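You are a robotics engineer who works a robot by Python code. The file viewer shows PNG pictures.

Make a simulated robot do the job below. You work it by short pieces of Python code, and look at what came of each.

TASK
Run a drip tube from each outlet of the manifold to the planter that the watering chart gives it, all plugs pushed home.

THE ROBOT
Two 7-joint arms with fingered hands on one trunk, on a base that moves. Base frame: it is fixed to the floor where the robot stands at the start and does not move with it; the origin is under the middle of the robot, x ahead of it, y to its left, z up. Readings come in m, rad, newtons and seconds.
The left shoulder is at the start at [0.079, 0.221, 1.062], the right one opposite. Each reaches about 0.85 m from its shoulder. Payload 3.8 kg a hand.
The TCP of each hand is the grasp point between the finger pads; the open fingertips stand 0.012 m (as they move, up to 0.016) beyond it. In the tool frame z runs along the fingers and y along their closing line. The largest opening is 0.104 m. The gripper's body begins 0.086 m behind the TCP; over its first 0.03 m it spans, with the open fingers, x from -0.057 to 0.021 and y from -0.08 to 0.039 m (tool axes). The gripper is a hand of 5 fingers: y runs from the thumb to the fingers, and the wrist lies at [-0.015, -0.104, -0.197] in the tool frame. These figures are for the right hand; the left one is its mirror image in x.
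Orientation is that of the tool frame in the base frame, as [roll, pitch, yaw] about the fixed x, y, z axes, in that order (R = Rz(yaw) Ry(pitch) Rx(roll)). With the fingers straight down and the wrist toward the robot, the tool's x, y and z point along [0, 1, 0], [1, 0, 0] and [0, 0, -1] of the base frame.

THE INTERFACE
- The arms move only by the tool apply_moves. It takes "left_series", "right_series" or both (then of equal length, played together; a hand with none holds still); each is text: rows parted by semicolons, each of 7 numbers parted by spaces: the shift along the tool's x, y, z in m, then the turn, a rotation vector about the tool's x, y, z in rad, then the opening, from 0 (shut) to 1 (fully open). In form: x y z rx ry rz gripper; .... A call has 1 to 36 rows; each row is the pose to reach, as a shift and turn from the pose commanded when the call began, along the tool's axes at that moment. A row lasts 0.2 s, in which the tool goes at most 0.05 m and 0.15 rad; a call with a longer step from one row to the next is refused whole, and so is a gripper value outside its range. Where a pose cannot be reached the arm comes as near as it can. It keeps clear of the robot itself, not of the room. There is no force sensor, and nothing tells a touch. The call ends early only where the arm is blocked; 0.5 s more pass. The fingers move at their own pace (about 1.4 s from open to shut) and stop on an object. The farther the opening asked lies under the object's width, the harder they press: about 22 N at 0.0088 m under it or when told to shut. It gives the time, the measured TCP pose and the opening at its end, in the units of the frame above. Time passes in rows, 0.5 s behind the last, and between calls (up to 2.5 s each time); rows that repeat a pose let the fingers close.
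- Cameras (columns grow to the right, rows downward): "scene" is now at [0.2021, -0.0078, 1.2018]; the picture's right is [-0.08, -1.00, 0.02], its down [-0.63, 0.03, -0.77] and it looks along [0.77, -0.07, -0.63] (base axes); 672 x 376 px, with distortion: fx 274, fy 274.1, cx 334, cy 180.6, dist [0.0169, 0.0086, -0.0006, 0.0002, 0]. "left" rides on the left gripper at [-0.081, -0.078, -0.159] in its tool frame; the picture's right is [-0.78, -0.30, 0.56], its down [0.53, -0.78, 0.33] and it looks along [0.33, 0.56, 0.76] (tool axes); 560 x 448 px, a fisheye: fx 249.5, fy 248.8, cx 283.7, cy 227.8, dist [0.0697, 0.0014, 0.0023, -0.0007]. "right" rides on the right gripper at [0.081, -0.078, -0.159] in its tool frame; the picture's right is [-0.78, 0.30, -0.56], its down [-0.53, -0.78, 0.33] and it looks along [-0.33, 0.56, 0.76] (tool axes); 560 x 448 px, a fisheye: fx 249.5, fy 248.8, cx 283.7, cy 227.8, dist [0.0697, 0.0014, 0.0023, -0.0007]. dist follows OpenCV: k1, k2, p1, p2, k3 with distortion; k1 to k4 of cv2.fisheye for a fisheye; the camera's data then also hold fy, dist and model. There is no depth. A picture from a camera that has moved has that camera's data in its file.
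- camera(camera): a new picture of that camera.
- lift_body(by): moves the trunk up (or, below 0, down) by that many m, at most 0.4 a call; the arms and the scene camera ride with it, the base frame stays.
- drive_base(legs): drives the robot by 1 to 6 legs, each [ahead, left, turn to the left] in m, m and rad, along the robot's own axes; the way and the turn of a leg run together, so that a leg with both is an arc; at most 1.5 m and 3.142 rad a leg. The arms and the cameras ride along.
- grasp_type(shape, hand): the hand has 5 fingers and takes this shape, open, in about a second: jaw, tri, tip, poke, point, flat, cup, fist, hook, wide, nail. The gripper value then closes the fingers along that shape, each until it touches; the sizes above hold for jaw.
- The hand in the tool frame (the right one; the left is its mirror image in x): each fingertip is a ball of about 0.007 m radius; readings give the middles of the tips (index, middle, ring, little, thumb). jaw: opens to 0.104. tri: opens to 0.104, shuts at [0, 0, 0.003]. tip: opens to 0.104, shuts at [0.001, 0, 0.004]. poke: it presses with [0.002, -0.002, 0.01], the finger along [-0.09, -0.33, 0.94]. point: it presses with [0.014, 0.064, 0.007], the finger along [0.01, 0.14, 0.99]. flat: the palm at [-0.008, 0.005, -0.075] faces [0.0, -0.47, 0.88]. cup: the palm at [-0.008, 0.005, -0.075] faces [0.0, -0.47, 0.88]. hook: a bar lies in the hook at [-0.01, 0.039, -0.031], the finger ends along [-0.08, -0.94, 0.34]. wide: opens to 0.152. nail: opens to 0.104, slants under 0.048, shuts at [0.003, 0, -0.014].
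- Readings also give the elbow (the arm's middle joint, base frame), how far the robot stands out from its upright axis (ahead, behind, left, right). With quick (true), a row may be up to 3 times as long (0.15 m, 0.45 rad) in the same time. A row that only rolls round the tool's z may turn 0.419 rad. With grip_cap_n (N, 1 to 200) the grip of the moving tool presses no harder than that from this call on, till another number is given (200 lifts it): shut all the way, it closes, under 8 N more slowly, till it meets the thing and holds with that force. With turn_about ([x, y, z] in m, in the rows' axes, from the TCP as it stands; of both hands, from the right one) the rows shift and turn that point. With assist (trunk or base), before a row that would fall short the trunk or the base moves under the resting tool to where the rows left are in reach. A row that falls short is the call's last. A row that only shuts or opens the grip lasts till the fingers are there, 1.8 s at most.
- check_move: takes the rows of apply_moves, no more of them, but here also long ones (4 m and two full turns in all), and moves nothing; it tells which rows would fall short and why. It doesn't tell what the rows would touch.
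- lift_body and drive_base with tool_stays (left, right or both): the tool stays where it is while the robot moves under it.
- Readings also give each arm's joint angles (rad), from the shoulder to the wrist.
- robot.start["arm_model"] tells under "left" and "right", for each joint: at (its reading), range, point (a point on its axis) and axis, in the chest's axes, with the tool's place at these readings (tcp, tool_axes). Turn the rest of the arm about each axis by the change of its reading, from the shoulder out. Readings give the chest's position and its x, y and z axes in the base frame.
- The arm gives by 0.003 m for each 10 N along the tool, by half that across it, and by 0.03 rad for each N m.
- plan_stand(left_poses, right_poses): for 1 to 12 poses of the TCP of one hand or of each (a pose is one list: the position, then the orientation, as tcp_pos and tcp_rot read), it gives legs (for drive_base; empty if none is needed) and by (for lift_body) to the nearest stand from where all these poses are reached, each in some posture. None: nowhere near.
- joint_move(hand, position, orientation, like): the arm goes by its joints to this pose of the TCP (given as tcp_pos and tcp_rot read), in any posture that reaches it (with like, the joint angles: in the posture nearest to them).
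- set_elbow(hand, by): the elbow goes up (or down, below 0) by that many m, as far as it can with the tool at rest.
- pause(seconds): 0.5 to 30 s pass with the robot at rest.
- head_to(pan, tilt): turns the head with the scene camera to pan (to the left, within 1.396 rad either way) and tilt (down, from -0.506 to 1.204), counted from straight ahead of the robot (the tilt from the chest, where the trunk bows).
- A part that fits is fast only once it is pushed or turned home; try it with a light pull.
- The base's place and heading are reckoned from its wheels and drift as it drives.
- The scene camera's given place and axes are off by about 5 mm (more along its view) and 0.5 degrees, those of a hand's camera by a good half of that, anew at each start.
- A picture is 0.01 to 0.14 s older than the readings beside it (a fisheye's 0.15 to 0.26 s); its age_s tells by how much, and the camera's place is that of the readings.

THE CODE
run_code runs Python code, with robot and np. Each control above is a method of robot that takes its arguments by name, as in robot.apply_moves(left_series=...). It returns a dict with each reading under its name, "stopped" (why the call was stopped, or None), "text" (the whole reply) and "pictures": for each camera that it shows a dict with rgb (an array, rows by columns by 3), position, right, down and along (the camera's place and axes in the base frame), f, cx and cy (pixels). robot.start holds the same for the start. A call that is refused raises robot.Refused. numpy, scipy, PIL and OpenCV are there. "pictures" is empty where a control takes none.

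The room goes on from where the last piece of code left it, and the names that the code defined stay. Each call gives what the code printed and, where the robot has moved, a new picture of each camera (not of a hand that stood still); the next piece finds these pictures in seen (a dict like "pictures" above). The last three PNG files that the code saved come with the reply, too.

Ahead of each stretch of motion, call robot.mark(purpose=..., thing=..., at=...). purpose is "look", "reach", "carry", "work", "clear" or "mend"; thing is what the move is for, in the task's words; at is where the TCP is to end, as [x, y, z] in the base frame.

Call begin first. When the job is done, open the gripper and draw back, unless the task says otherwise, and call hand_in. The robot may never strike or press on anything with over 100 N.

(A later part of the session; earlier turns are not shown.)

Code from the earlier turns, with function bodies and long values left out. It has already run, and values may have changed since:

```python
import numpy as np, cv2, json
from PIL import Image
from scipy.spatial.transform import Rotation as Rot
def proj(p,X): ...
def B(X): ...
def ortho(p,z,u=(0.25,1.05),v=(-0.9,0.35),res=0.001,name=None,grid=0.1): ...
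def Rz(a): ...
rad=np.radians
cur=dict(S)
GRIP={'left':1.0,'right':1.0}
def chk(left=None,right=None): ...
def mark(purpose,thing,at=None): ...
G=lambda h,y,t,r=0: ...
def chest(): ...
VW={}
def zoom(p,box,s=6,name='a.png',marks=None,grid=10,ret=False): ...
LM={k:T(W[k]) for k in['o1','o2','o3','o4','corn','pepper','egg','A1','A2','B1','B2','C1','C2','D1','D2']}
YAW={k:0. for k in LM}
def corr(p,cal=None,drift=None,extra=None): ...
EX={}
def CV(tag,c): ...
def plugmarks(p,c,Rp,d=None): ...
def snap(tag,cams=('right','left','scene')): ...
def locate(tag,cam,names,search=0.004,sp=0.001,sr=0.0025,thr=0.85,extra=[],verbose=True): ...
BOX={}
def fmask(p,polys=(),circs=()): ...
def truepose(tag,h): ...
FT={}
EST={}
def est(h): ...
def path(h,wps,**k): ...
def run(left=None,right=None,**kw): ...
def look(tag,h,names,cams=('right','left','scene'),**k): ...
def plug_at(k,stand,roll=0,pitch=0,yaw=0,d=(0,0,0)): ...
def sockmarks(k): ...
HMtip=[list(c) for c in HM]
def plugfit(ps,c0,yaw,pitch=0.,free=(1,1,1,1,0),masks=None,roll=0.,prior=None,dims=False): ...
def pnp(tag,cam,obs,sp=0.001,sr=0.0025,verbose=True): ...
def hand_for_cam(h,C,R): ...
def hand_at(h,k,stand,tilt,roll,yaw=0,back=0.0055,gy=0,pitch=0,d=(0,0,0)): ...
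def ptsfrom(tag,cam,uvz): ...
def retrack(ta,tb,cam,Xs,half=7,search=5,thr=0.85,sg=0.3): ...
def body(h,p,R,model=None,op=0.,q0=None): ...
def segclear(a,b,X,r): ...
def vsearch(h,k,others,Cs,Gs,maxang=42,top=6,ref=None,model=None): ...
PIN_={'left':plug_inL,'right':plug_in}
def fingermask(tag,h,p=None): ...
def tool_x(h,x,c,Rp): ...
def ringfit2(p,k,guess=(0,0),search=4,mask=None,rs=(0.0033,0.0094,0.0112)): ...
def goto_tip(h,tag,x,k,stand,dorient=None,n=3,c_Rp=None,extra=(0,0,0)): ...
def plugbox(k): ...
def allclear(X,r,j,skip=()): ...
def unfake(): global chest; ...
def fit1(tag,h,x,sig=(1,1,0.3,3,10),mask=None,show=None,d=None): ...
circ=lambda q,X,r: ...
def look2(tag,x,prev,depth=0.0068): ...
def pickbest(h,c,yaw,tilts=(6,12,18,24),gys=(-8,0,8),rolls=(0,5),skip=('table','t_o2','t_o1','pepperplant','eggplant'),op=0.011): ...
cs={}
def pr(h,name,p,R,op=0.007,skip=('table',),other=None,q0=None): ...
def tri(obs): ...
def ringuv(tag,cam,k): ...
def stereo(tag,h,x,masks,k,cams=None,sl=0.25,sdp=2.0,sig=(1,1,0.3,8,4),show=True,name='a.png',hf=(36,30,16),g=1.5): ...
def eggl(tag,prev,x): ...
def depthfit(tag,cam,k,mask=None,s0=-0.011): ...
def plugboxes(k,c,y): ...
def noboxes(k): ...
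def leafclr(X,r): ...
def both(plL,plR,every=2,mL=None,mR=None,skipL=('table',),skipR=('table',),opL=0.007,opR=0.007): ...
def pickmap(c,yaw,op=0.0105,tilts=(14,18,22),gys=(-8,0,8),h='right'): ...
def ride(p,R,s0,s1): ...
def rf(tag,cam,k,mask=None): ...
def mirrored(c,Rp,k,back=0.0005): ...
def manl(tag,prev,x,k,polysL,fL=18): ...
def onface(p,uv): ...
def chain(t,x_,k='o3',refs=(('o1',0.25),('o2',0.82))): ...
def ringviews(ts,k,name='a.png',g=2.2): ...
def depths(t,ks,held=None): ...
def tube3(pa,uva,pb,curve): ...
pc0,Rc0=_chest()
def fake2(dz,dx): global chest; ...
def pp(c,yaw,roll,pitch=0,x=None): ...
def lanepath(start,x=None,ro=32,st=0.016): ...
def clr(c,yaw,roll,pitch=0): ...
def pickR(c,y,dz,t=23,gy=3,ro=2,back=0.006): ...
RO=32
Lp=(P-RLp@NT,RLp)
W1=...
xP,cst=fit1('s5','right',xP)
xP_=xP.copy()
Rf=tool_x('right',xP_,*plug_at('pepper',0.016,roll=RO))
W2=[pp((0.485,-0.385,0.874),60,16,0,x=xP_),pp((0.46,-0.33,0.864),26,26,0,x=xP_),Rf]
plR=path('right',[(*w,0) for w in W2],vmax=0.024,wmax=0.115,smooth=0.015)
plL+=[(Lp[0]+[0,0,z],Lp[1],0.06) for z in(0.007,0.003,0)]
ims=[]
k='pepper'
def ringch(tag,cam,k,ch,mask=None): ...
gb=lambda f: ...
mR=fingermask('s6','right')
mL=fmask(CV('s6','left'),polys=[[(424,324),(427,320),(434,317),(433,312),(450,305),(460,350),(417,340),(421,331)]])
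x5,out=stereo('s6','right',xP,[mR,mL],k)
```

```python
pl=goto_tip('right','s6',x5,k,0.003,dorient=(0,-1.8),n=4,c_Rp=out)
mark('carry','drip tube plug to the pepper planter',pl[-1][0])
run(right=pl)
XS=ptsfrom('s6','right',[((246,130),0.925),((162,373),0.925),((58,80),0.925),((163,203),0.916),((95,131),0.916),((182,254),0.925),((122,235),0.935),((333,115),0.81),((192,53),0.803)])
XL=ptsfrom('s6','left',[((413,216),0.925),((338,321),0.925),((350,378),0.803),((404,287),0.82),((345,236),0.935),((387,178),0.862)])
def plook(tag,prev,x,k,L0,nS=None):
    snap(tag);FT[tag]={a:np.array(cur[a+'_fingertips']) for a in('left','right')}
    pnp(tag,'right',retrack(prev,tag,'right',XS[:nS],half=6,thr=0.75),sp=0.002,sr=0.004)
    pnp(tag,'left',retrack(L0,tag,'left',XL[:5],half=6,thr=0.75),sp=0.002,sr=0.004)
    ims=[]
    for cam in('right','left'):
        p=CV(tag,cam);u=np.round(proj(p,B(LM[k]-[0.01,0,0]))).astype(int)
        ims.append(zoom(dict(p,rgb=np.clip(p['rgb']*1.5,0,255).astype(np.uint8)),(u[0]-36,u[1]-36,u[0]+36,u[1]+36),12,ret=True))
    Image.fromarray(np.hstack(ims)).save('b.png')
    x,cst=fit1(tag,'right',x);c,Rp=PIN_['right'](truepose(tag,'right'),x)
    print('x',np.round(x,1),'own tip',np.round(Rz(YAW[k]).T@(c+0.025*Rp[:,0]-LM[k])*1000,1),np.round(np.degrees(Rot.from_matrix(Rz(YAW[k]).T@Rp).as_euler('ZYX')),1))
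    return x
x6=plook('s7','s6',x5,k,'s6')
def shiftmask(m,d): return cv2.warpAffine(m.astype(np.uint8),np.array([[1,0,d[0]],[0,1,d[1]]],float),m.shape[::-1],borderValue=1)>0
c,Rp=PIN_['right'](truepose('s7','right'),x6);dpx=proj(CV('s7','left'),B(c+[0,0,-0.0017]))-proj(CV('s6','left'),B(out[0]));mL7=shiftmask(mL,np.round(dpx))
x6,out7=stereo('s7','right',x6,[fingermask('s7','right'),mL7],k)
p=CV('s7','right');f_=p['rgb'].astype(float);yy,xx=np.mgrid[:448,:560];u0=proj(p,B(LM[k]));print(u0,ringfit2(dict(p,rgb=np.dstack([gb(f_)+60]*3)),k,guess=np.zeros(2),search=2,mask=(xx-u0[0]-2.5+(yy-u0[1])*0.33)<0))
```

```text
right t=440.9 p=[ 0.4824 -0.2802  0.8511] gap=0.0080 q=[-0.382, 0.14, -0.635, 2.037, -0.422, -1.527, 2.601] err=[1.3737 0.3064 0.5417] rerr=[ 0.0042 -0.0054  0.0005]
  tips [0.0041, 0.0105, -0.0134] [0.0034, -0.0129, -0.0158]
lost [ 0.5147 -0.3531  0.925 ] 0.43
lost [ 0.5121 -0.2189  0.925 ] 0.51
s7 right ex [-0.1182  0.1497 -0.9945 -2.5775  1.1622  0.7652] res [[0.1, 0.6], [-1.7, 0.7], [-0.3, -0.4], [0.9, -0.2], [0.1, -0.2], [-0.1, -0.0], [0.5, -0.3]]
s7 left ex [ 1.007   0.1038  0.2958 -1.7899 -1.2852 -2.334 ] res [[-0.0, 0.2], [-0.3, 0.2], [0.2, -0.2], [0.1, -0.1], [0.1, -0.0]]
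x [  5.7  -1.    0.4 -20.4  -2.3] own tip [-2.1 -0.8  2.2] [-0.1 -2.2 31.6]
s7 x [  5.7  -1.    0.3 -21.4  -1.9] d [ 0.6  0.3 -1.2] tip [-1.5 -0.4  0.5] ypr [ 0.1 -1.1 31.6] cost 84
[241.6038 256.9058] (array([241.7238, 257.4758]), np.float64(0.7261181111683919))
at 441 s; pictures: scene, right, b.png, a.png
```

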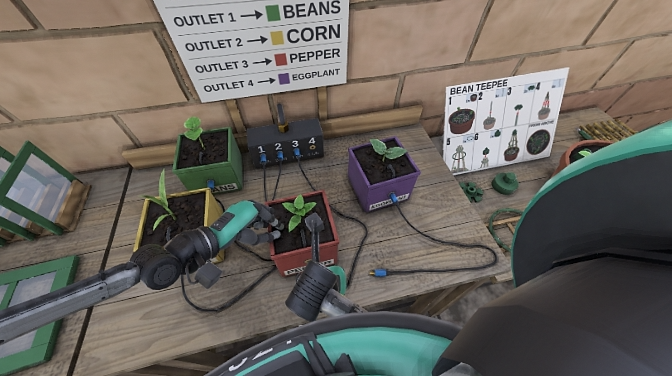

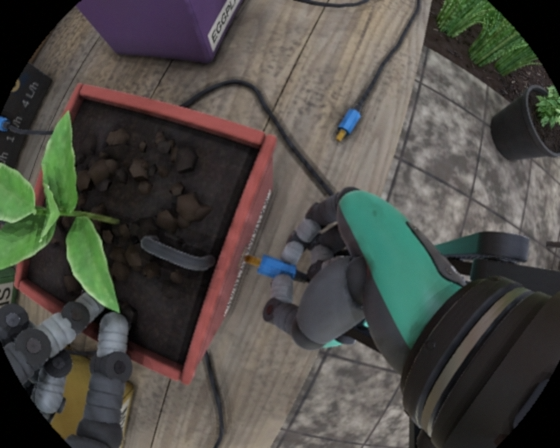

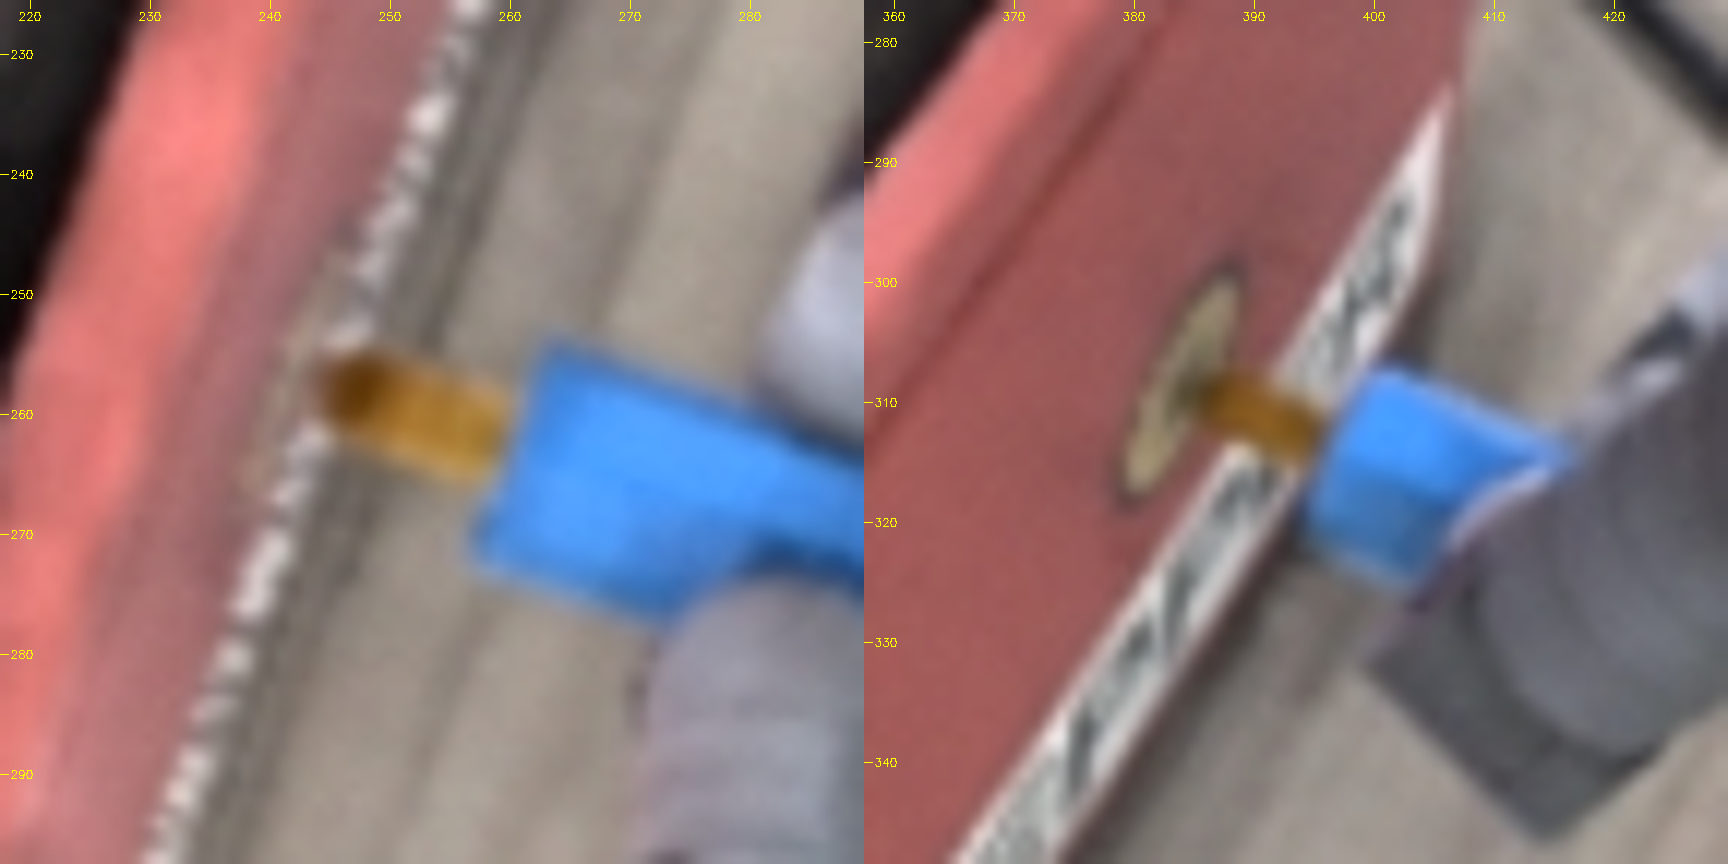

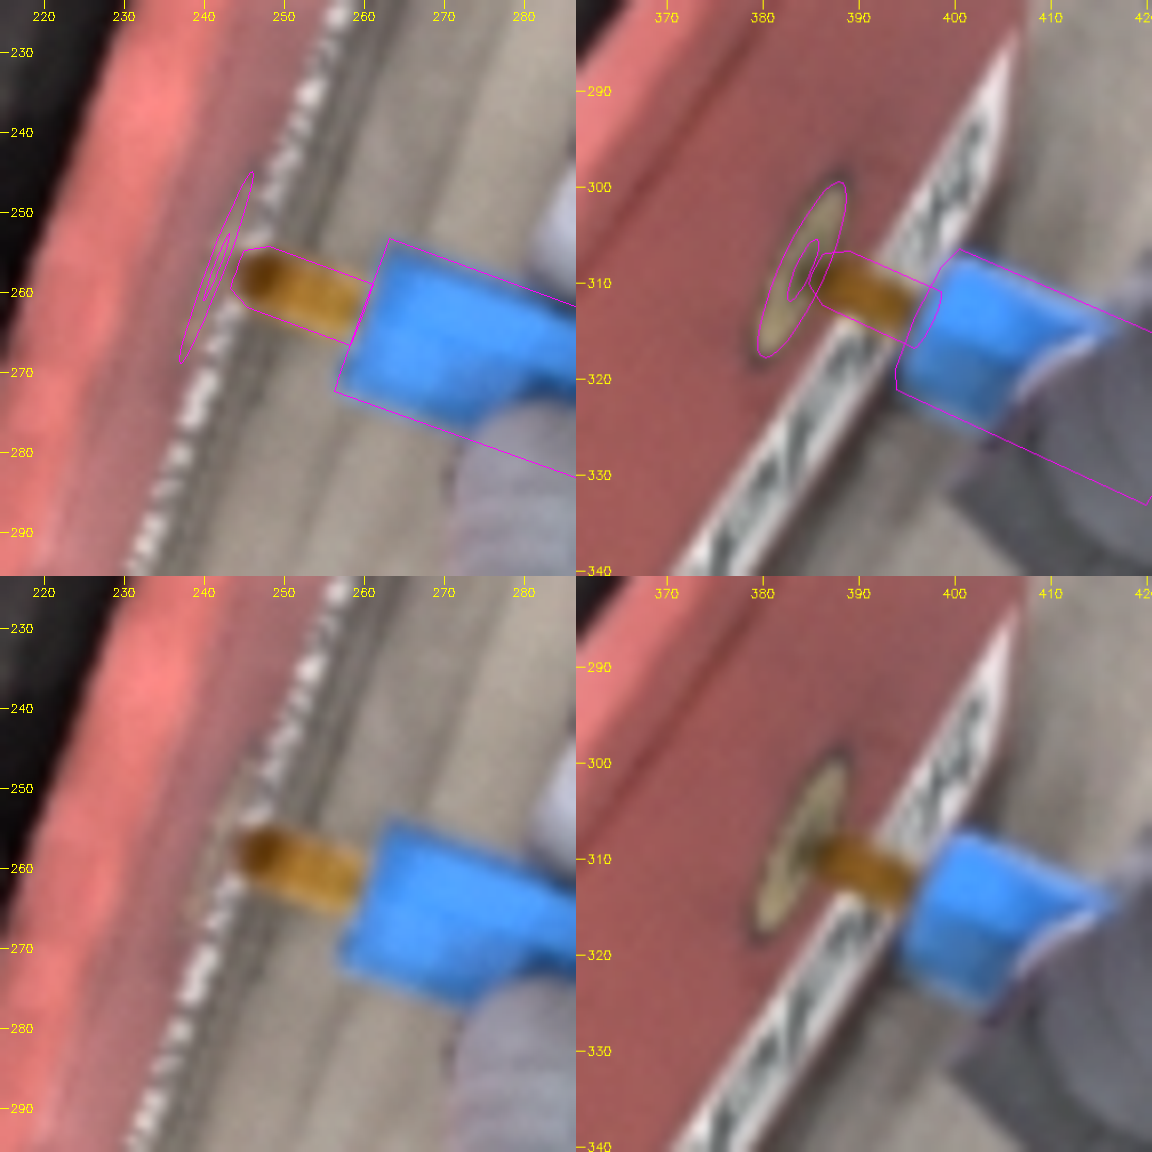

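```python
ax=Rz(YAW[k])[:,0];p0,R0=est('right');Rk=Rz(YAW[k])
mark('work','drip tube plug into the pepper planter',p0+ax*0.009)
run(right=[(p0+Rk@np.array(d)*1e-3,R0,0) for d in((0.3,0.7,0),(1.5,0.7,0),(3,0.7,0),(6,0.7,0),(8.5,0.7,0))])
XS=XS[2:7]
x7=plook('s8','s7',x6,k,'s7')
```

```text
right t=443.0 p=[ 0.488  -0.2796  0.8495] gap=0.0081 q=[-0.365, 0.134, -0.627, 2.025, -0.414, -1.529, 2.594] err=[-1.5849  0.1082 -1.0583] rerr=[ 0.0042 -0.0054  0.0005]
  tips [0.0032, 0.0101, -0.0136] [0.0034, -0.0129, -0.0158]
s8 right ex [ 1.6597 -1.6515  0.2626  0.5341  1.911   1.2445] res [[0.3, 0.1], [-0.0, -0.8], [-0.3, 0.1], [0.2, 0.0], [-0.2, 0.3]]
s8 left ex [ 0.4833  0.5367  0.8324 -3.0402 -2.2987 -2.6017] res [[0.1, 0.2], [-0.2, 0.2], [0.0, -0.1], [0.1, -0.3], [0.0, -0.1]]
x [  5.3  -0.7   0.4 -18.3  -4.2] own tip [ 3.4 -0.5  3.3] [ 0.4 -4.9 31.5]
at 443 s; pictures: scene, right, b.png
```

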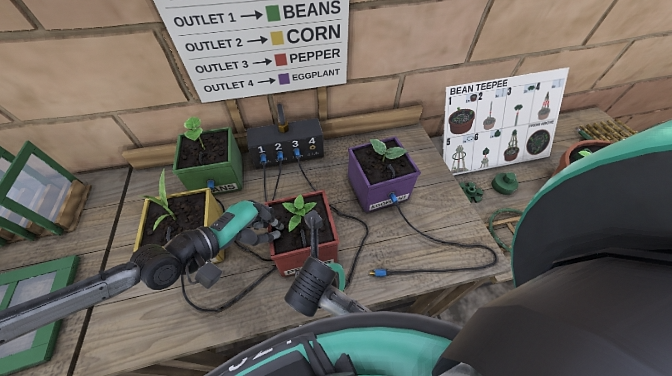

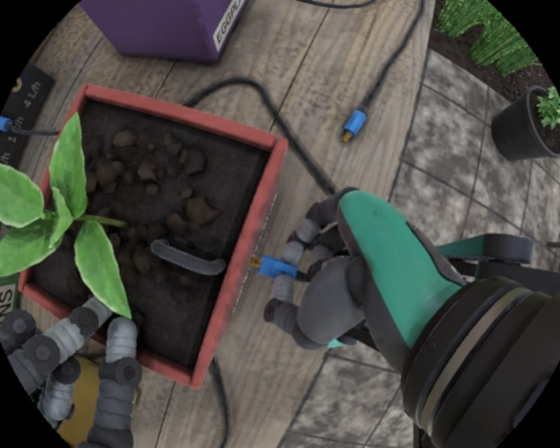

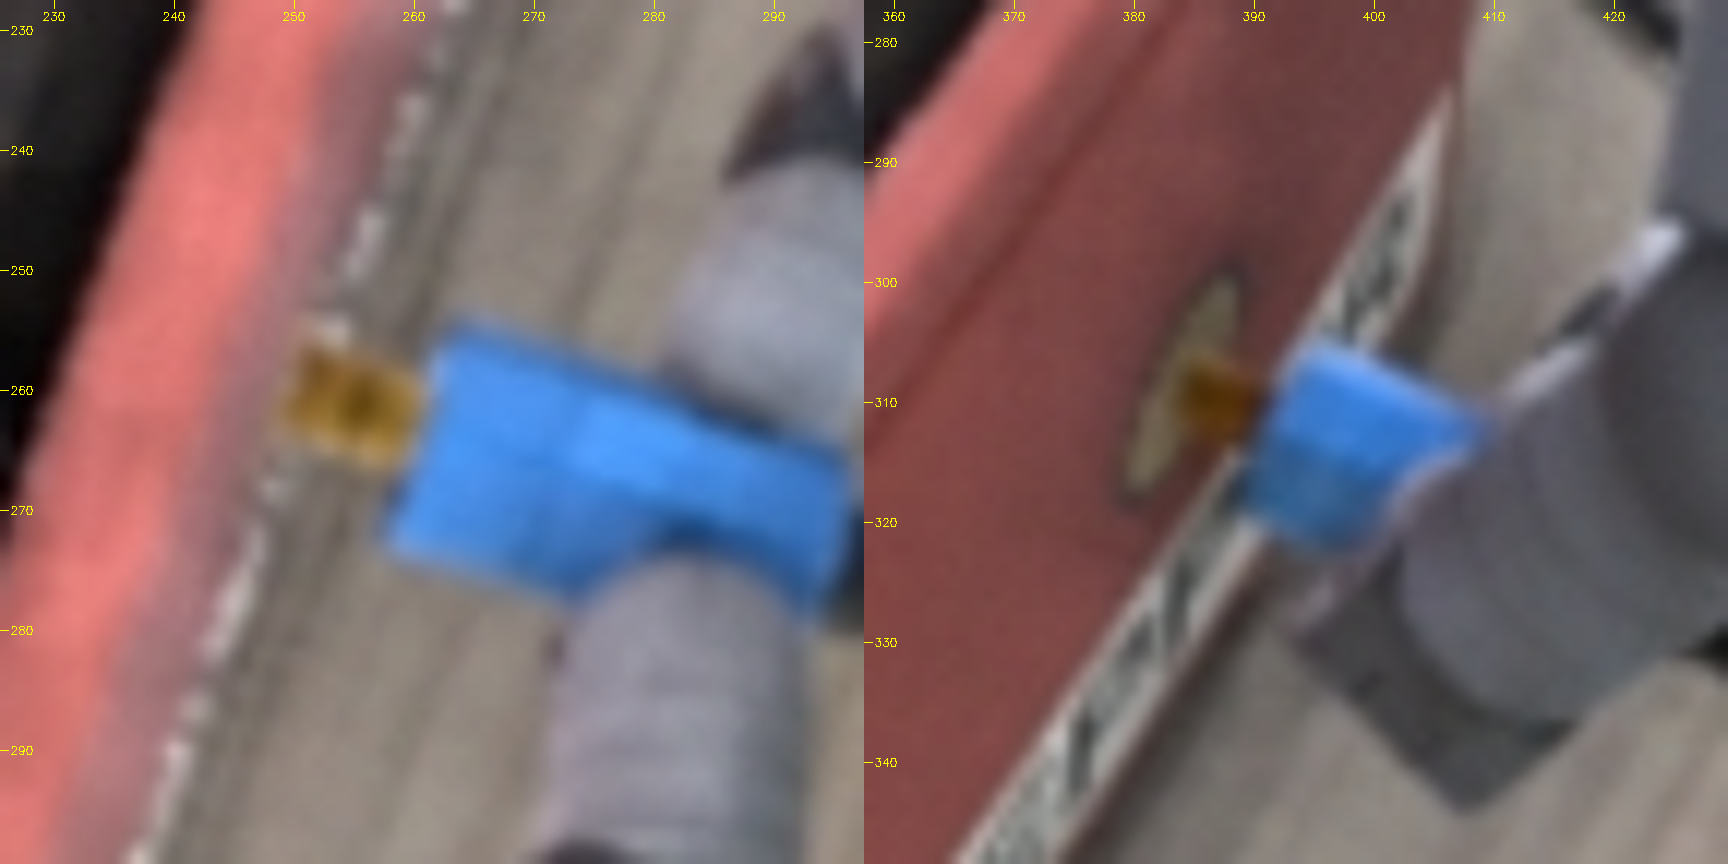

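```python
p0,R0=est('right')
run(right=[(p0+Rk@np.array(d)*1e-3,R0,0) for d in((1,0,0.3),(4,0,0.5),(7,0,0.6),(10,0,0.6),(13,0,0.6))],grip_cap_n=30)
x8=plook('s9','s8',x7,k,'s7')
mL9=shiftmask(mL7,(-13,-5));print('depth',depthfit('s9','left',k,mL9))
```

```text
right t=445.2 p=[ 0.4974 -0.2801  0.8518] gap=0.0077 q=[-0.337, 0.124, -0.613, 2.011, -0.394, -1.545, 2.576] err=[-5.1083 -0.6491  0.6417] rerr=[ 0.0011 -0.0016 -0.0028]
  tips [0.0032, 0.0101, -0.0136] [0.0013, -0.0119, -0.0168]
s9 right ex [ 0.0996 -0.7671  0.1073 -0.1233 -1.5128  2.8539] res [[0.3, 0.3], [-1.1, -0.2], [-0.5, -0.5], [0.1, -0.1], [0.8, 0.5]]
s9 left ex [ 0.5202  0.9942 -0.3415 -3.1541 -4.2201 -1.5862] res [[-0.0, -0.1], [-0.3, 0.3], [0.1, -0.3], [-0.1, -0.1], [0.4, 0.0]]
x [  3.2  -0.7   0.7 -22.4  -0.3] own tip [10.7 -0.8  1.4] [-0.7  0.7 31.5]
depth [12.  -0.6  0.4]
at 445 s; pictures: scene, right, b.png
```

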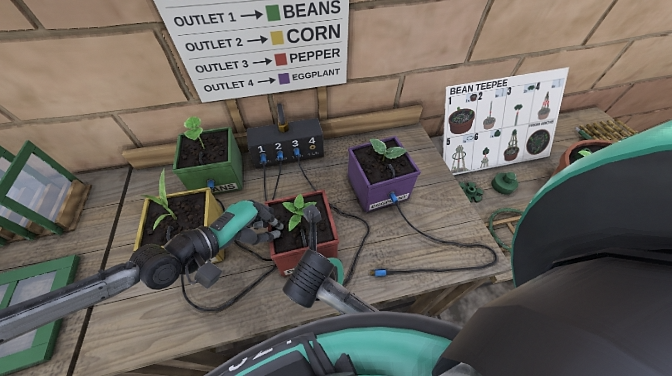

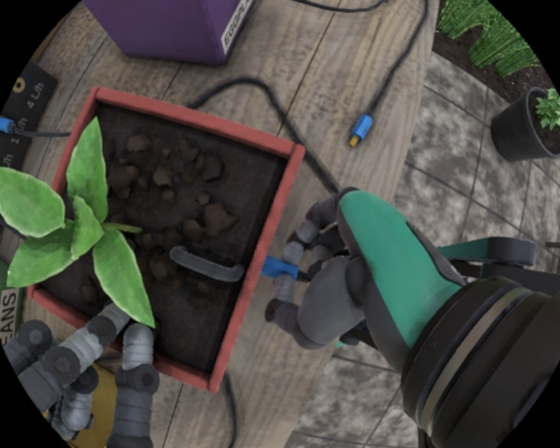

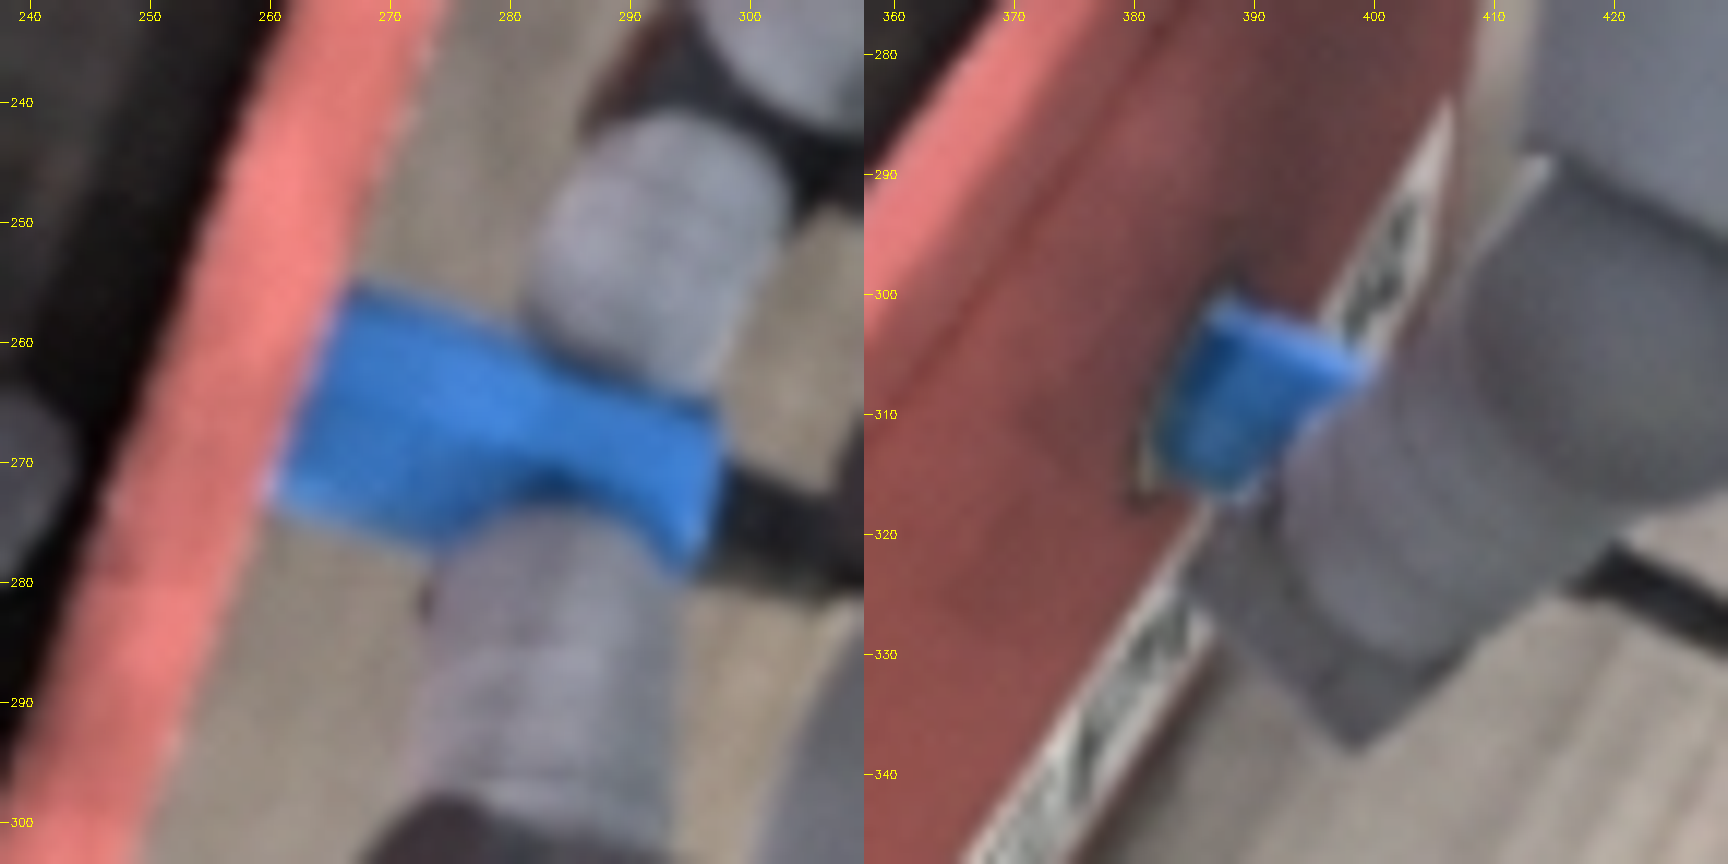

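```python
p0,R0=est('right')
mark('work','drip tube plug in the pepper planter, light pull',p0-ax*0.012)
run(right=[(p0-ax*d,R0,0) for d in(0.004,0.008,0.012)],grip_cap_n=4)
x9=plook('s10','s9',x7,k,'s7');print('depth',depthfit('s10','left',k,mL9))
locate('s10','scene',['o4','C2'])
for cam in('right','scene'):
    p=CV('s10',cam);f=plugfit([p],LM['C2'],cs['C2'][1],free=(1,1,0,1,0));print(cam,np.round(f[0],4),np.degrees(f[1]))
Image.fromarray(ortho(CV('s10','scene'),0.805,u=(0.35,0.95),v=(-0.85,-0.15),res=0.0006)).save('a.png')
```

```text
right t=446.5 p=[ 0.4936 -0.2793  0.8524] gap=0.0077 q=[-0.351, 0.127, -0.62, 2.023, -0.403, -1.543, 2.581] err=[3.0818 0.4078 1.2417] rerr=[ 0.0015  0.0003 -0.0038]
  tips [0.004, 0.0102, -0.0132] [0.0041, -0.0131, -0.014]
s10 right ex [-0.2883 -0.9555  0.3888 -1.7022 -0.8798  1.3187] res [[-0.2, -0.1], [0.8, 0.0], [-0.1, 0.2], [-0.3, -0.1], [0.0, -0.0]]
s10 left ex [ 1.6647  0.25    0.3659 -0.5168 -2.5569 -0.6284] res [[0.2, -0.1], [-0.1, 0.0], [0.1, -0.3], [0.0, 0.1], [-0.1, 0.2]]
x [  6.9  -1.4   0.6 -23.5   0.7] own tip [11.1 -0.3  1.9] [-1.2  2.3 31.6]
depth [12.4 -0.5  0.1]
s10 scene  o4(0.1,-0.3|0.94) C2(0.5,-0.1)
 ex [ 0.186   0.2103 -0.3504  0.8025  0.5829 -0.1746] res [0.1 0.1]
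right [ 0.4675 -0.4455  0.8086] 79.97532861524049
scene [ 0.4661 -0.4453  0.8086] 79.61705194431578
at 447 s; pictures: scene, right, b.png, a.png
```

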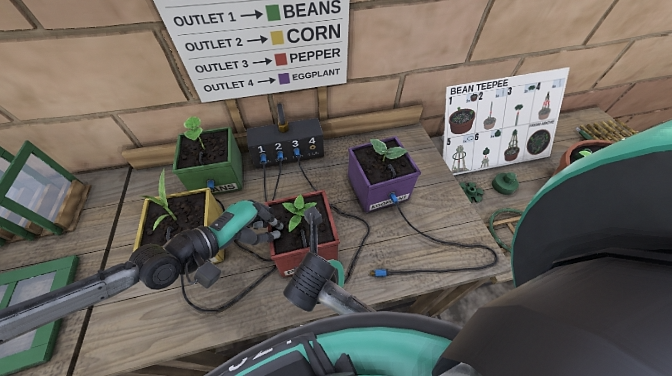

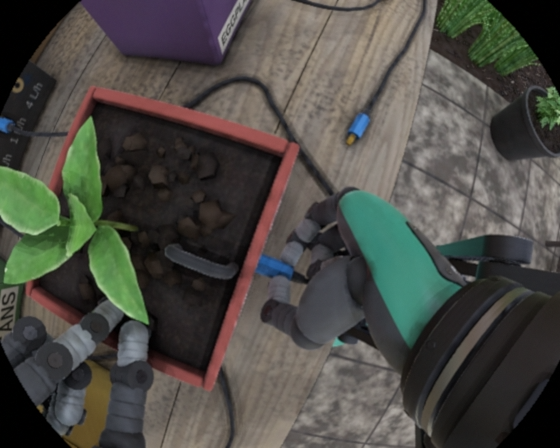

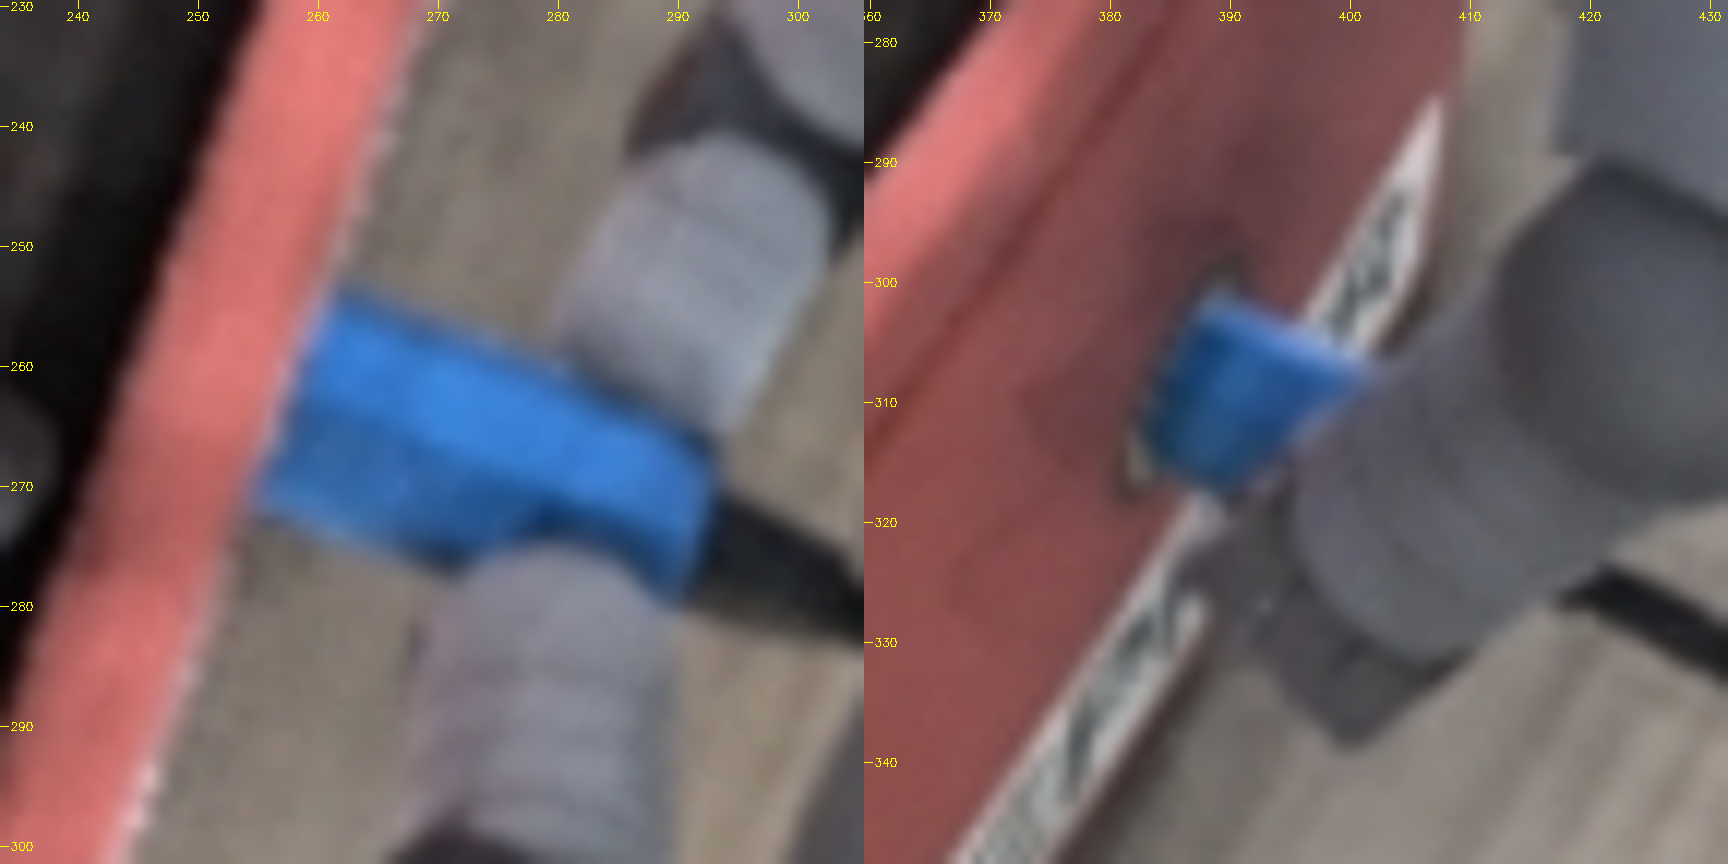

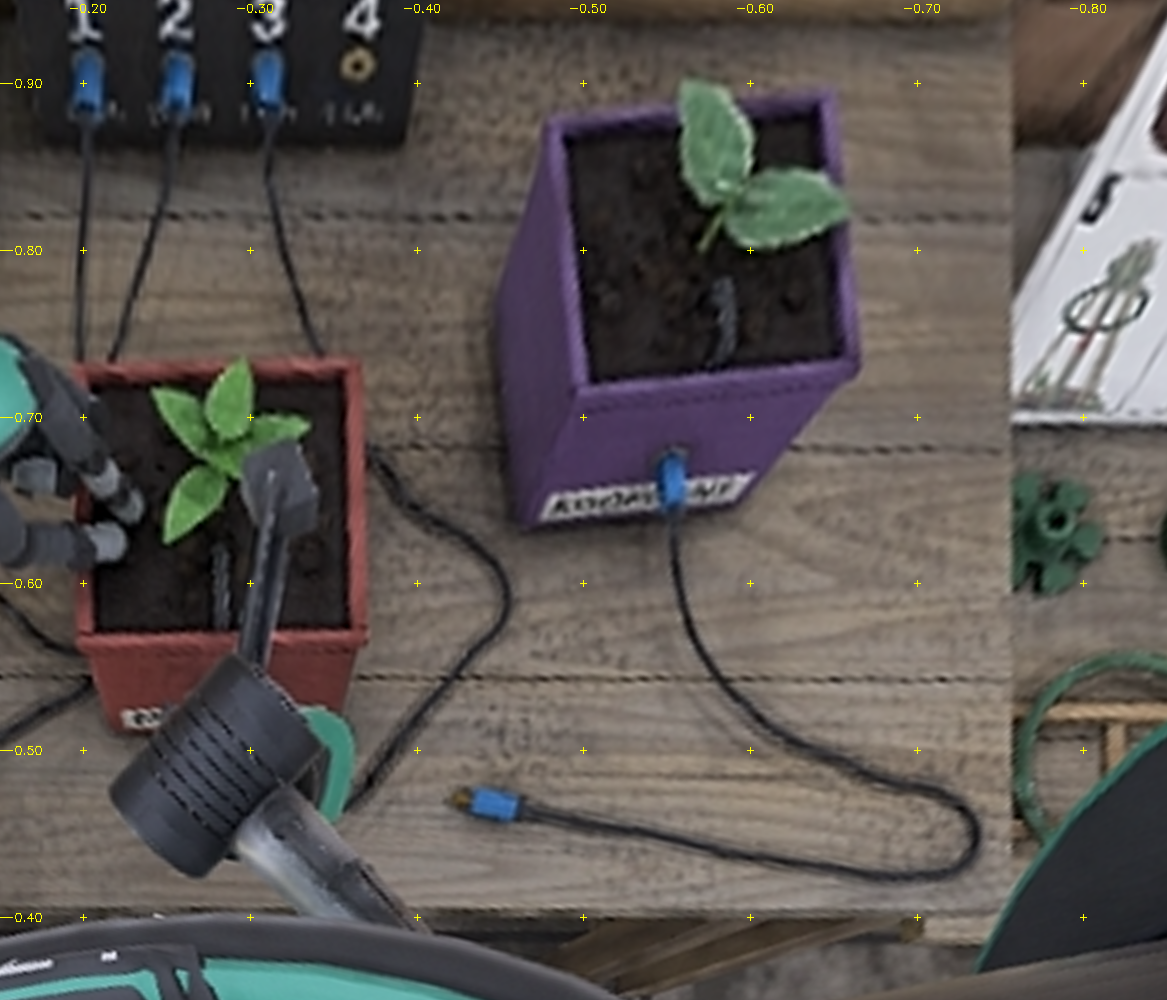

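```python
cs['C2']=(np.array([0.467,-0.4454,0.8086]),rad(80));BOX['p_pep']=plugbox('pepper')
BOX['t_o3']=(np.array([0.785,-0.315,0.845]),np.array([0.048,0.004,0.012]),rad(10))
for z in(0.91,0.93,0.955):
    for yaw,ro in((10,0),(10,15),(10,28),(40,8),(70,0)):
        s=''
        for u in(0.57,0.60,0.63,0.66,0.69,0.72):
            best=max((clr((u,v,z),yaw,ro,0)[0],v) for v in np.arange(-0.43,-0.34,0.005));s+=' %.3f@%.3f'%best
        print(z,yaw,ro,s)
def fakeold():
    global chest
    chest=lambda:(pc0,Rc0)
fakeold();LM['tmp']=LM['o4']-[0.008,0,0];YAW['tmp']=0.
Cs=[(u,v,z) for u in(0.72,0.75,0.78,0.81,0.84) for v in(-0.25,-0.22,-0.19,-0.16) for z in(0.98,1.02,1.06,1.10)]
Gs=[(y,t,r) for y in(-120,-100,-80,-60,-40) for t in(10,30,50,70) for r in(-40,-20,0,20)]
cur_q=cur['left_joint angles'];cur['left_joint angles']=[1.293,0.606,-1.689,1.672,0.747,-0.691,2.447]
vsearch('left','tmp',[hand_at('right','o4',s,22,30) for s in(0.003,-0.014)],Cs,Gs,maxang=45,top=12,model=HMtip,ref=(np.array([0.7,-0.22,0.92]),G('left',-100,35,0)))
cur['left_joint angles']=cur_q;unfake()
```

```text
0.91 10 0  0.035@-0.430 0.029@-0.430 0.006@-0.400 0.005@-0.400 0.008@-0.390 0.019@-0.380
0.91 10 15  0.039@-0.430 0.030@-0.430 0.005@-0.400 0.005@-0.395 0.012@-0.385 0.020@-0.370
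0.91 10 28  0.042@-0.430 0.032@-0.430 0.006@-0.395 0.003@-0.390 0.015@-0.365 0.020@-0.365
0.91 40 8  0.036@-0.430 0.014@-0.395 0.010@-0.395 0.010@-0.390 0.008@-0.385 0.027@-0.350
0.91 70 0  0.028@-0.405 0.019@-0.395 0.009@-0.385 0.008@-0.375 0.006@-0.370 0.021@-0.355
0.93 10 0  0.037@-0.430 0.030@-0.430 0.014@-0.405 0.012@-0.405 0.018@-0.395 0.028@-0.380
0.93 10 15  0.041@-0.430 0.030@-0.420 0.011@-0.395 0.010@-0.395 0.020@-0.360 0.027@-0.370
0.93 10 28  0.046@-0.430 0.030@-0.415 0.013@-0.385 0.013@-0.385 0.023@-0.365 0.028@-0.365
0.93 40 8  0.040@-0.430 0.020@-0.400 0.017@-0.395 0.015@-0.395 0.016@-0.390 0.034@-0.350
0.93 70 0  0.033@-0.410 0.024@-0.400 0.015@-0.395 0.015@-0.380 0.013@-0.380 0.027@-0.360
0.955 10 0  0.046@-0.430 0.041@-0.425 0.029@-0.405 0.029@-0.405 0.033@-0.395 0.046@-0.370
0.955 10 15  0.053@-0.430 0.039@-0.410 0.032@-0.390 0.032@-0.390 0.037@-0.380 0.045@-0.365
0.955 10 28  0.058@-0.430 0.039@-0.400 0.030@-0.380 0.031@-0.375 0.036@-0.365 0.041@-0.360
0.955 40 8  0.049@-0.420 0.036@-0.400 0.034@-0.395 0.033@-0.395 0.033@-0.390 0.046@-0.345
0.955 70 0  0.046@-0.415 0.040@-0.405 0.034@-0.395 0.034@-0.390 0.034@-0.385 0.039@-0.365
(np.float64(4.51), [0.78, -0.19, 1.1], (-100, 50, -20), 'ang 9 st 39 vis 0.009 gap 0.064', (0.0213, 'beansrim', 'palm'), [0.785, -0.262, 0.919], [1.3, 0.2, -1.5, 0.8, 2.1, -0.8, 0.4])
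(np.float64(4.52), [0.75, -0.19, 1.1], (-100, 50, -20), 'ang 11 st 39 vis 0.005 gap 0.074', (0.0227, 'cornplant', 'arm'), [0.755, -0.262, 0.919], [1.3, 0.3, -1.6, 1.1, 2.0, -0.7, 0.5])
(np.float64(4.66), [0.81, -0.16, 1.1], (-100, 70, -40), 'ang 9 st 43 vis 0.011 gap 0.047', (0.016, 'cornplant', 'arm'), [0.765, -0.276, 0.95], [1.3, 0.2, -1.4, 0.8, 2.2, -0.9, 0.7])
(np.float64(4.69), [0.75, -0.16, 1.1], (-80, 50, -40), 'ang 23 st 43 vis 0.005 gap 0.102', (0.0199, 'cornplant', 'arm'), [0.717, -0.237, 0.924], [1.4, 0.5, -1.7, 1.4, 1.9, -0.7, 1.2])
(np.float64(4.76), [0.75, -0.22, 1.1], (-100, 50, -20), 'ang 8 st 34 vis 0.005 gap 0.048', (0.0378, 'cornplant', 'arm'), [0.755, -0.292, 0.919], [1.3, 0.2, -1.6, 1.1, 2.0, -0.7, 0.6])
(np.float64(4.79), [0.81, -0.19, 1.1], (-80, 50, -40), 'ang 14 st 39 vis 0.011 gap 0.060', (0.0239, 'beansrim', 'palm'), [0.777, -0.267, 0.924], [1.4, 0.2, -1.6, 1.0, 1.9, -0.8, 1.1])
(np.float64(4.92), [0.78, -0.22, 1.1], (-80, 50, -20), 'ang 10 st 34 vis 0.010 gap 0.040', (0.0286, 'man', 'index'), [0.809, -0.286, 0.919], [1.4, 0.2, -1.8, 1.0, 1.8, -0.4, 1.1])
(np.float64(5.14), [0.75, -0.25, 1.1], (-100, 30, 0), 'ang 15 st 28 vis 0.005 gap 0.052', (0.0258, 'valve', 'index'), [0.825, -0.273, 0.922], [1.5, 0.1, -1.9, 0.9, 1.8, -0.4, 0.5])
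(np.float64(5.16), [0.81, -0.22, 1.1], (-60, 30, -40), 'ang 24 st 34 vis 0.011 gap 0.073', (0.0269, 'beansrim', 'little'), [0.767, -0.255, 0.913], [1.5, 0.2, -1.7, 1.1, 1.7, -0.9, 1.5])
(np.float64(5.31), [0.78, -0.25, 1.1], (-80, 30, -20), 'ang 20 st 28 vis 0.010 gap 0.054', (0.0286, 'beansrim', 'little'), [0.794, -0.257, 0.906], [1.5, 0.2, -1.8, 1.0, 1.6, -0.7, 1.1])
(np.float64(5.38), [0.84, -0.22, 1.1], (-40, 30, -40), 'ang 21 st 34 vis 0.012 gap 0.051', (0.0272, 'man', 'index'), [0.812, -0.268, 0.913], [1.4, 0.1, -1.7, 0.9, 1.5, -0.9, 1.9])
(np.float64(5.53), [0.81, -0.25, 1.1], (-60, 30, -40), 'ang 19 st 28 vis 0.012 gap 0.046', (0.0426, 't_o2', 'middle'), [0.767, -0.285, 0.913], [1.5, 0.1, -1.7, 1.0, 1.7, -0.9, 1.5])
at 447 s; pictures: none, as the robot has not moved
```

```python
fakeold();RB=[body('right',*hand_at('right','o4',s,22,30),None,0.001,[0.7,0.16,-0.56,1.2,0.15,-1.6,2.4]) for s in(0.03,0.003,-0.014)]
for C,g in(((0.78,-0.18,1.10),(-85,50,-35)),((0.785,-0.19,1.09),(-85,45,-35)),((0.79,-0.19,1.09),(-75,40,-40)),((0.79,-0.20,1.08),(-70,35,-40))):
    R=G('left',*g);p=hand_for_cam('left',np.array(C),R);X,r,j,q,e=body('left',p,R,HMtip,0,[1.293,0.606,-1.689,1.672,0.747,-0.691,2.447])
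    print(C,g,np.round(p,3),np.round(q,1),allclear(X,r,j,skip=('pepperplant',))[:2],leafclr(X,r),'gap',[round((np.linalg.norm(X[:,None]-o[0][None],axis=2)-r[:,None]-o[1]).min(),3) for o in RB],'vis %.3f %.3f'%(segclear(LM['o4']-[0.014,0,0],np.array(C),RB[1][0],RB[1][1]),segclear(LM['o4']-[0.014,0,0],np.array(C),X[j!=9],r[j!=9])))
unfake()
```

```text
(0.78, -0.18, 1.1) (-85, 50, -35) [ 0.756 -0.252  0.921] [ 1.4  0.3 -1.7  1.1  1.9 -0.7  1. ] [(0.0176, 'beansrim', 'little'), (0.0228, 'beans', 'little')] 0.13 gap [np.float64(0.075), np.float64(0.078), np.float64(0.082)] vis 0.009 0.057
(0.785, -0.19, 1.09) (-85, 45, -35) [ 0.756 -0.248  0.906] [ 1.4  0.3 -1.7  1.   1.9 -0.8  0.9] [(0.0123, 'beansrim', 'little'), (0.0174, 'beans', 'little')] 0.134 gap [np.float64(0.076), np.float64(0.088), np.float64(0.092)] vis 0.009 0.061
(0.79, -0.19, 1.09) (-75, 40, -40) [ 0.75  -0.242  0.907] [ 1.4  0.3 -1.7  1.1  1.8 -0.8  1.2] [(0.0192, 'beansrim', 'ring'), (0.0242, 'beans', 'ring')] 0.129 gap [np.float64(0.085), np.float64(0.092), np.float64(0.097)] vis 0.010 0.061
(0.79, -0.2, 1.08) (-70, 35, -40) [ 0.748 -0.242  0.894] [ 1.4  0.3 -1.8  1.1  1.8 -0.9  1.3] [(0.0208, 't_o2', 'index'), (0.0211, 'beansrim', 'ring')] 0.129 gap [np.float64(0.085), np.float64(0.098), np.float64(0.095)] vis 0.009 0.061
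at 447 s; pictures: none, as the robot has not moved
```

```python
RLv=G('left',-72,38,-38);pLv=hand_for_cam('left',np.array([0.79,-0.205,1.085]),RLv);print(pLv)
c1,y1=cs['C2'];hv=pickR(c1+Rz(y1)@[0,0.001,0],y1,0.028,t=22,gy=0,ro=0,back=0.007);pr0,Rr0=est('right');pl0,Rl0=est('left')
GRIP['right']=0.2
plR=path('right',[(pr0-Rr0[:,2]*0.035,Rr0,0.2),(np.array([0.46,-0.36,0.878]),G('right',30,22,20),0.22),(np.array([0.465,-0.425,0.86]),G('right',66,22,4),0.22),(hv[0]+[0,0.002,0.014],hv[1],0.22),(hv[0],hv[1],0.22)],vmax=0.022,wmax=0.115,smooth=0.02)
GRIP['right']=0
plL=path('left',[(pl0+[0,0.02,0.055],Rl0,0.06),(np.array([0.635,-0.195,1.0]),G('left',-100,33,-5),0.06),(pLv+[0,0,0.1],RLv,0.06)],n=len(plR))
print(len(plR));both(plL,plR,every=2,mL=HMtip,opL=0,opR=0.0095);chk(left=plL,right=plR)
```

```text
[ 0.7564 -0.2517  0.8989]
18
0 L [ 0.567 -0.228  0.929] e0.000 (-0.0103, 'pepperrim', 'thumb') 0.015 | R [ 0.489 -0.282  0.856] e0.000 [-0.4  0.1 -0.6  2.  -0.4 -1.6  2.6] (0.0073, 'p_pep', 'thumb') 0.063 gap 0.07
2 L [ 0.573 -0.212  0.971] e0.000 (0.0317, 'pepperrim', 'thumb') 0.03 | R [ 0.477 -0.301  0.878] e0.000 [-0.4  0.2 -0.6  2.2 -0.4 -1.6  2.5] (0.0271, 'p_pep', 'thumb') 0.079 gap 0.108
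4 L [ 0.591 -0.205  0.985] e0.000 (0.0485, 'pepperrim', 'thumb') 0.036 | R [ 0.47  -0.326  0.879] e0.000 [-0.4  0.3 -0.6  2.2 -0.4 -1.6  2.4] (0.035, 'pepper', 'index') 0.097 gap 0.151
6 L [ 0.613 -0.2    0.993] e0.000 (0.0579, 'pepperrim', 'index') 0.046 | R [ 0.463 -0.35   0.878] e0.000 [-0.5  0.5 -0.6  2.3 -0.3 -1.5  2.3] (0.0435, 'pepper', 'index') 0.109 gap 0.162
8 L [ 0.636 -0.199  0.999] e0.000 (0.0627, 'pepperrim', 'index') 0.054 | R [ 0.461 -0.373  0.875] e0.000 [-0.5  0.7 -0.6  2.3 -0.3 -1.4  2.2] (0.0535, 'pepper', 'index') 0.12 gap 0.194
10 L [ 0.665 -0.209  1.   ] e0.000 (0.0661, 'pepperrim', 'index') 0.06 | R [ 0.463 -0.393  0.869] e0.000 [-0.5  0.8 -0.6  2.3 -0.3 -1.2  2.1] (0.0642, 'pepper', 'index') 0.133 gap 0.235
12 L [ 0.695 -0.223  0.999] e0.000 (0.0759, 'pepperrim', 'thumb') 0.079 | R [ 0.464 -0.414  0.863] e0.000 [-0.6  1.  -0.6  2.3 -0.4 -1.1  2.1] (0.0771, 'pepper', 'index') 0.151 gap 0.275
14 L [ 0.725 -0.237  0.999] e0.000 (0.0807, 'beansplant', 'little') 0.105 | R [ 0.466 -0.434  0.85 ] e0.000 [-0.6  1.1 -0.6  2.2 -0.5 -0.9  2.1] (0.0904, 'pepper', 'index') 0.161 gap 0.304
16 L [ 0.752 -0.25   0.999] e0.000 (0.0739, 'beansplant', 'little') 0.131 | R [ 0.467 -0.448  0.827] e0.000 [-0.6  1.1 -0.6  2.1 -0.6 -0.7  2.1] (0.1, 'pepper', 'index') 0.175 gap 0.326
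17 L [ 0.756 -0.252  0.999] e0.000 (0.0735, 'beansplant', 'little') 0.135 | R [ 0.467 -0.449  0.822] e0.000 [-0.6  1.1 -0.6  2.1 -0.6 -0.7  2.1] (0.1009, 'pepper', 'index') 0.177 gap 0.33
every row is in reach
left fingertips at the last pose, as now bent (base frame): [[0.798, -0.1, 0.991], [0.79, -0.059, 1.026], [0.777, -0.046, 1.025], [0.769, -0.036, 1.024], [0.787, -0.105, 1.004]]
right fingertips at the last pose, as now bent (base frame): [[0.556, -0.348, 0.835], [0.544, -0.377, 0.872], [0.543, -0.394, 0.871], [0.541, -0.408, 0.872], [0.532, -0.349, 0.836]]
at 447 s; pictures: scene
```

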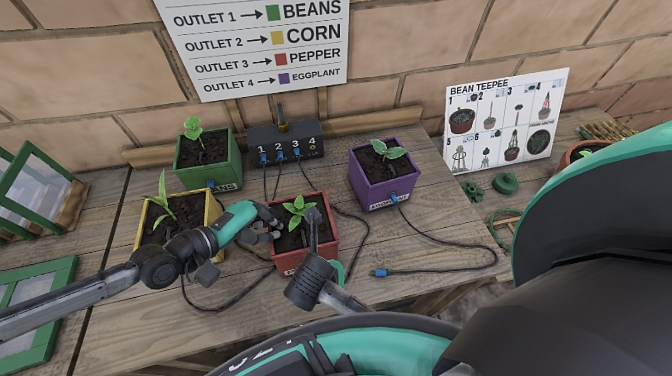

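```python
mark('reach','drip tube plug for outlet 4',hv[0])
run(left=[(pl0,Rl0,0.06)]+plL,right=[(pr0,Rr0,0.2)]+plR,grip_cap_n=14)
tt=look('u1','right',['o4'],cams=('right','left','scene'));print(np.round(tt[[0,4]],4))
p=CV('u1','right');uv=proj(p,B(tt[[0,4]]));mk=fmask(p,circs=[(*uv[0],12),(*(uv[1]+[0,1]),12),(305,300,14)])
f=plugfit([p],c1,y1,free=(1,1,0,1,0),masks=[mk]);print(np.round(f[0],4),np.degrees(f[1]),f[-1])
zoom(dict(p,rgb=np.clip(p['rgb']*1.3,0,255).astype(np.uint8)),(210,210,330,350),6,marks=plugmarks(p,f[0],Rz(f[1]))+list(uv))
```

```text
left t=452.5 p=[ 0.7565 -0.2533  0.9992] gap=0.0000 q=[1.091, 0.187, -1.21, 0.983, 1.332, -1.068, 1.182] err=[ 0.11   -1.5735  0.2514] rerr=[-0.001  -0.004  -0.0014]
  tips [-0.0016, 0.0081, 0.0048] [-0.0001, -0.0106, 0.0025]
right t=452.5 p=[ 0.4665 -0.4482  0.8209] gap=0.0221 q=[-0.611, 1.096, -0.597, 2.119, -0.609, -0.682, 2.138] err=[-0.0942  0.7895 -1.4317] rerr=[ 0.0023  0.0011 -0.006 ]
  tips [0.0031, 0.0183, -0.0126] [0.0019, -0.0202, -0.0148]
u1 right  o4(0.2,0.8|0.99)
 ex [ 0.0679  0.2605  0.485   0.6877 -1.4391  0.6657] res [0.]
u1 left 
u1 scene  o4(0.1,-0.3|0.94)
 ex [-0.1122  0.0641 -0.1032  0.2134  0.8106  0.266 ] res [0.]
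true-aim [ 1.1838  1.4205 -1.8808] [ 0.0031  0.0006 -0.0039]
[[ 0.4854 -0.4527  0.8333]
 [ 0.4472 -0.4477  0.8349]]
[ 0.4664 -0.4456  0.8086] 80.8209396479474 0.7308429687072079
at 453 s; pictures: scene, right, left, a.png
```

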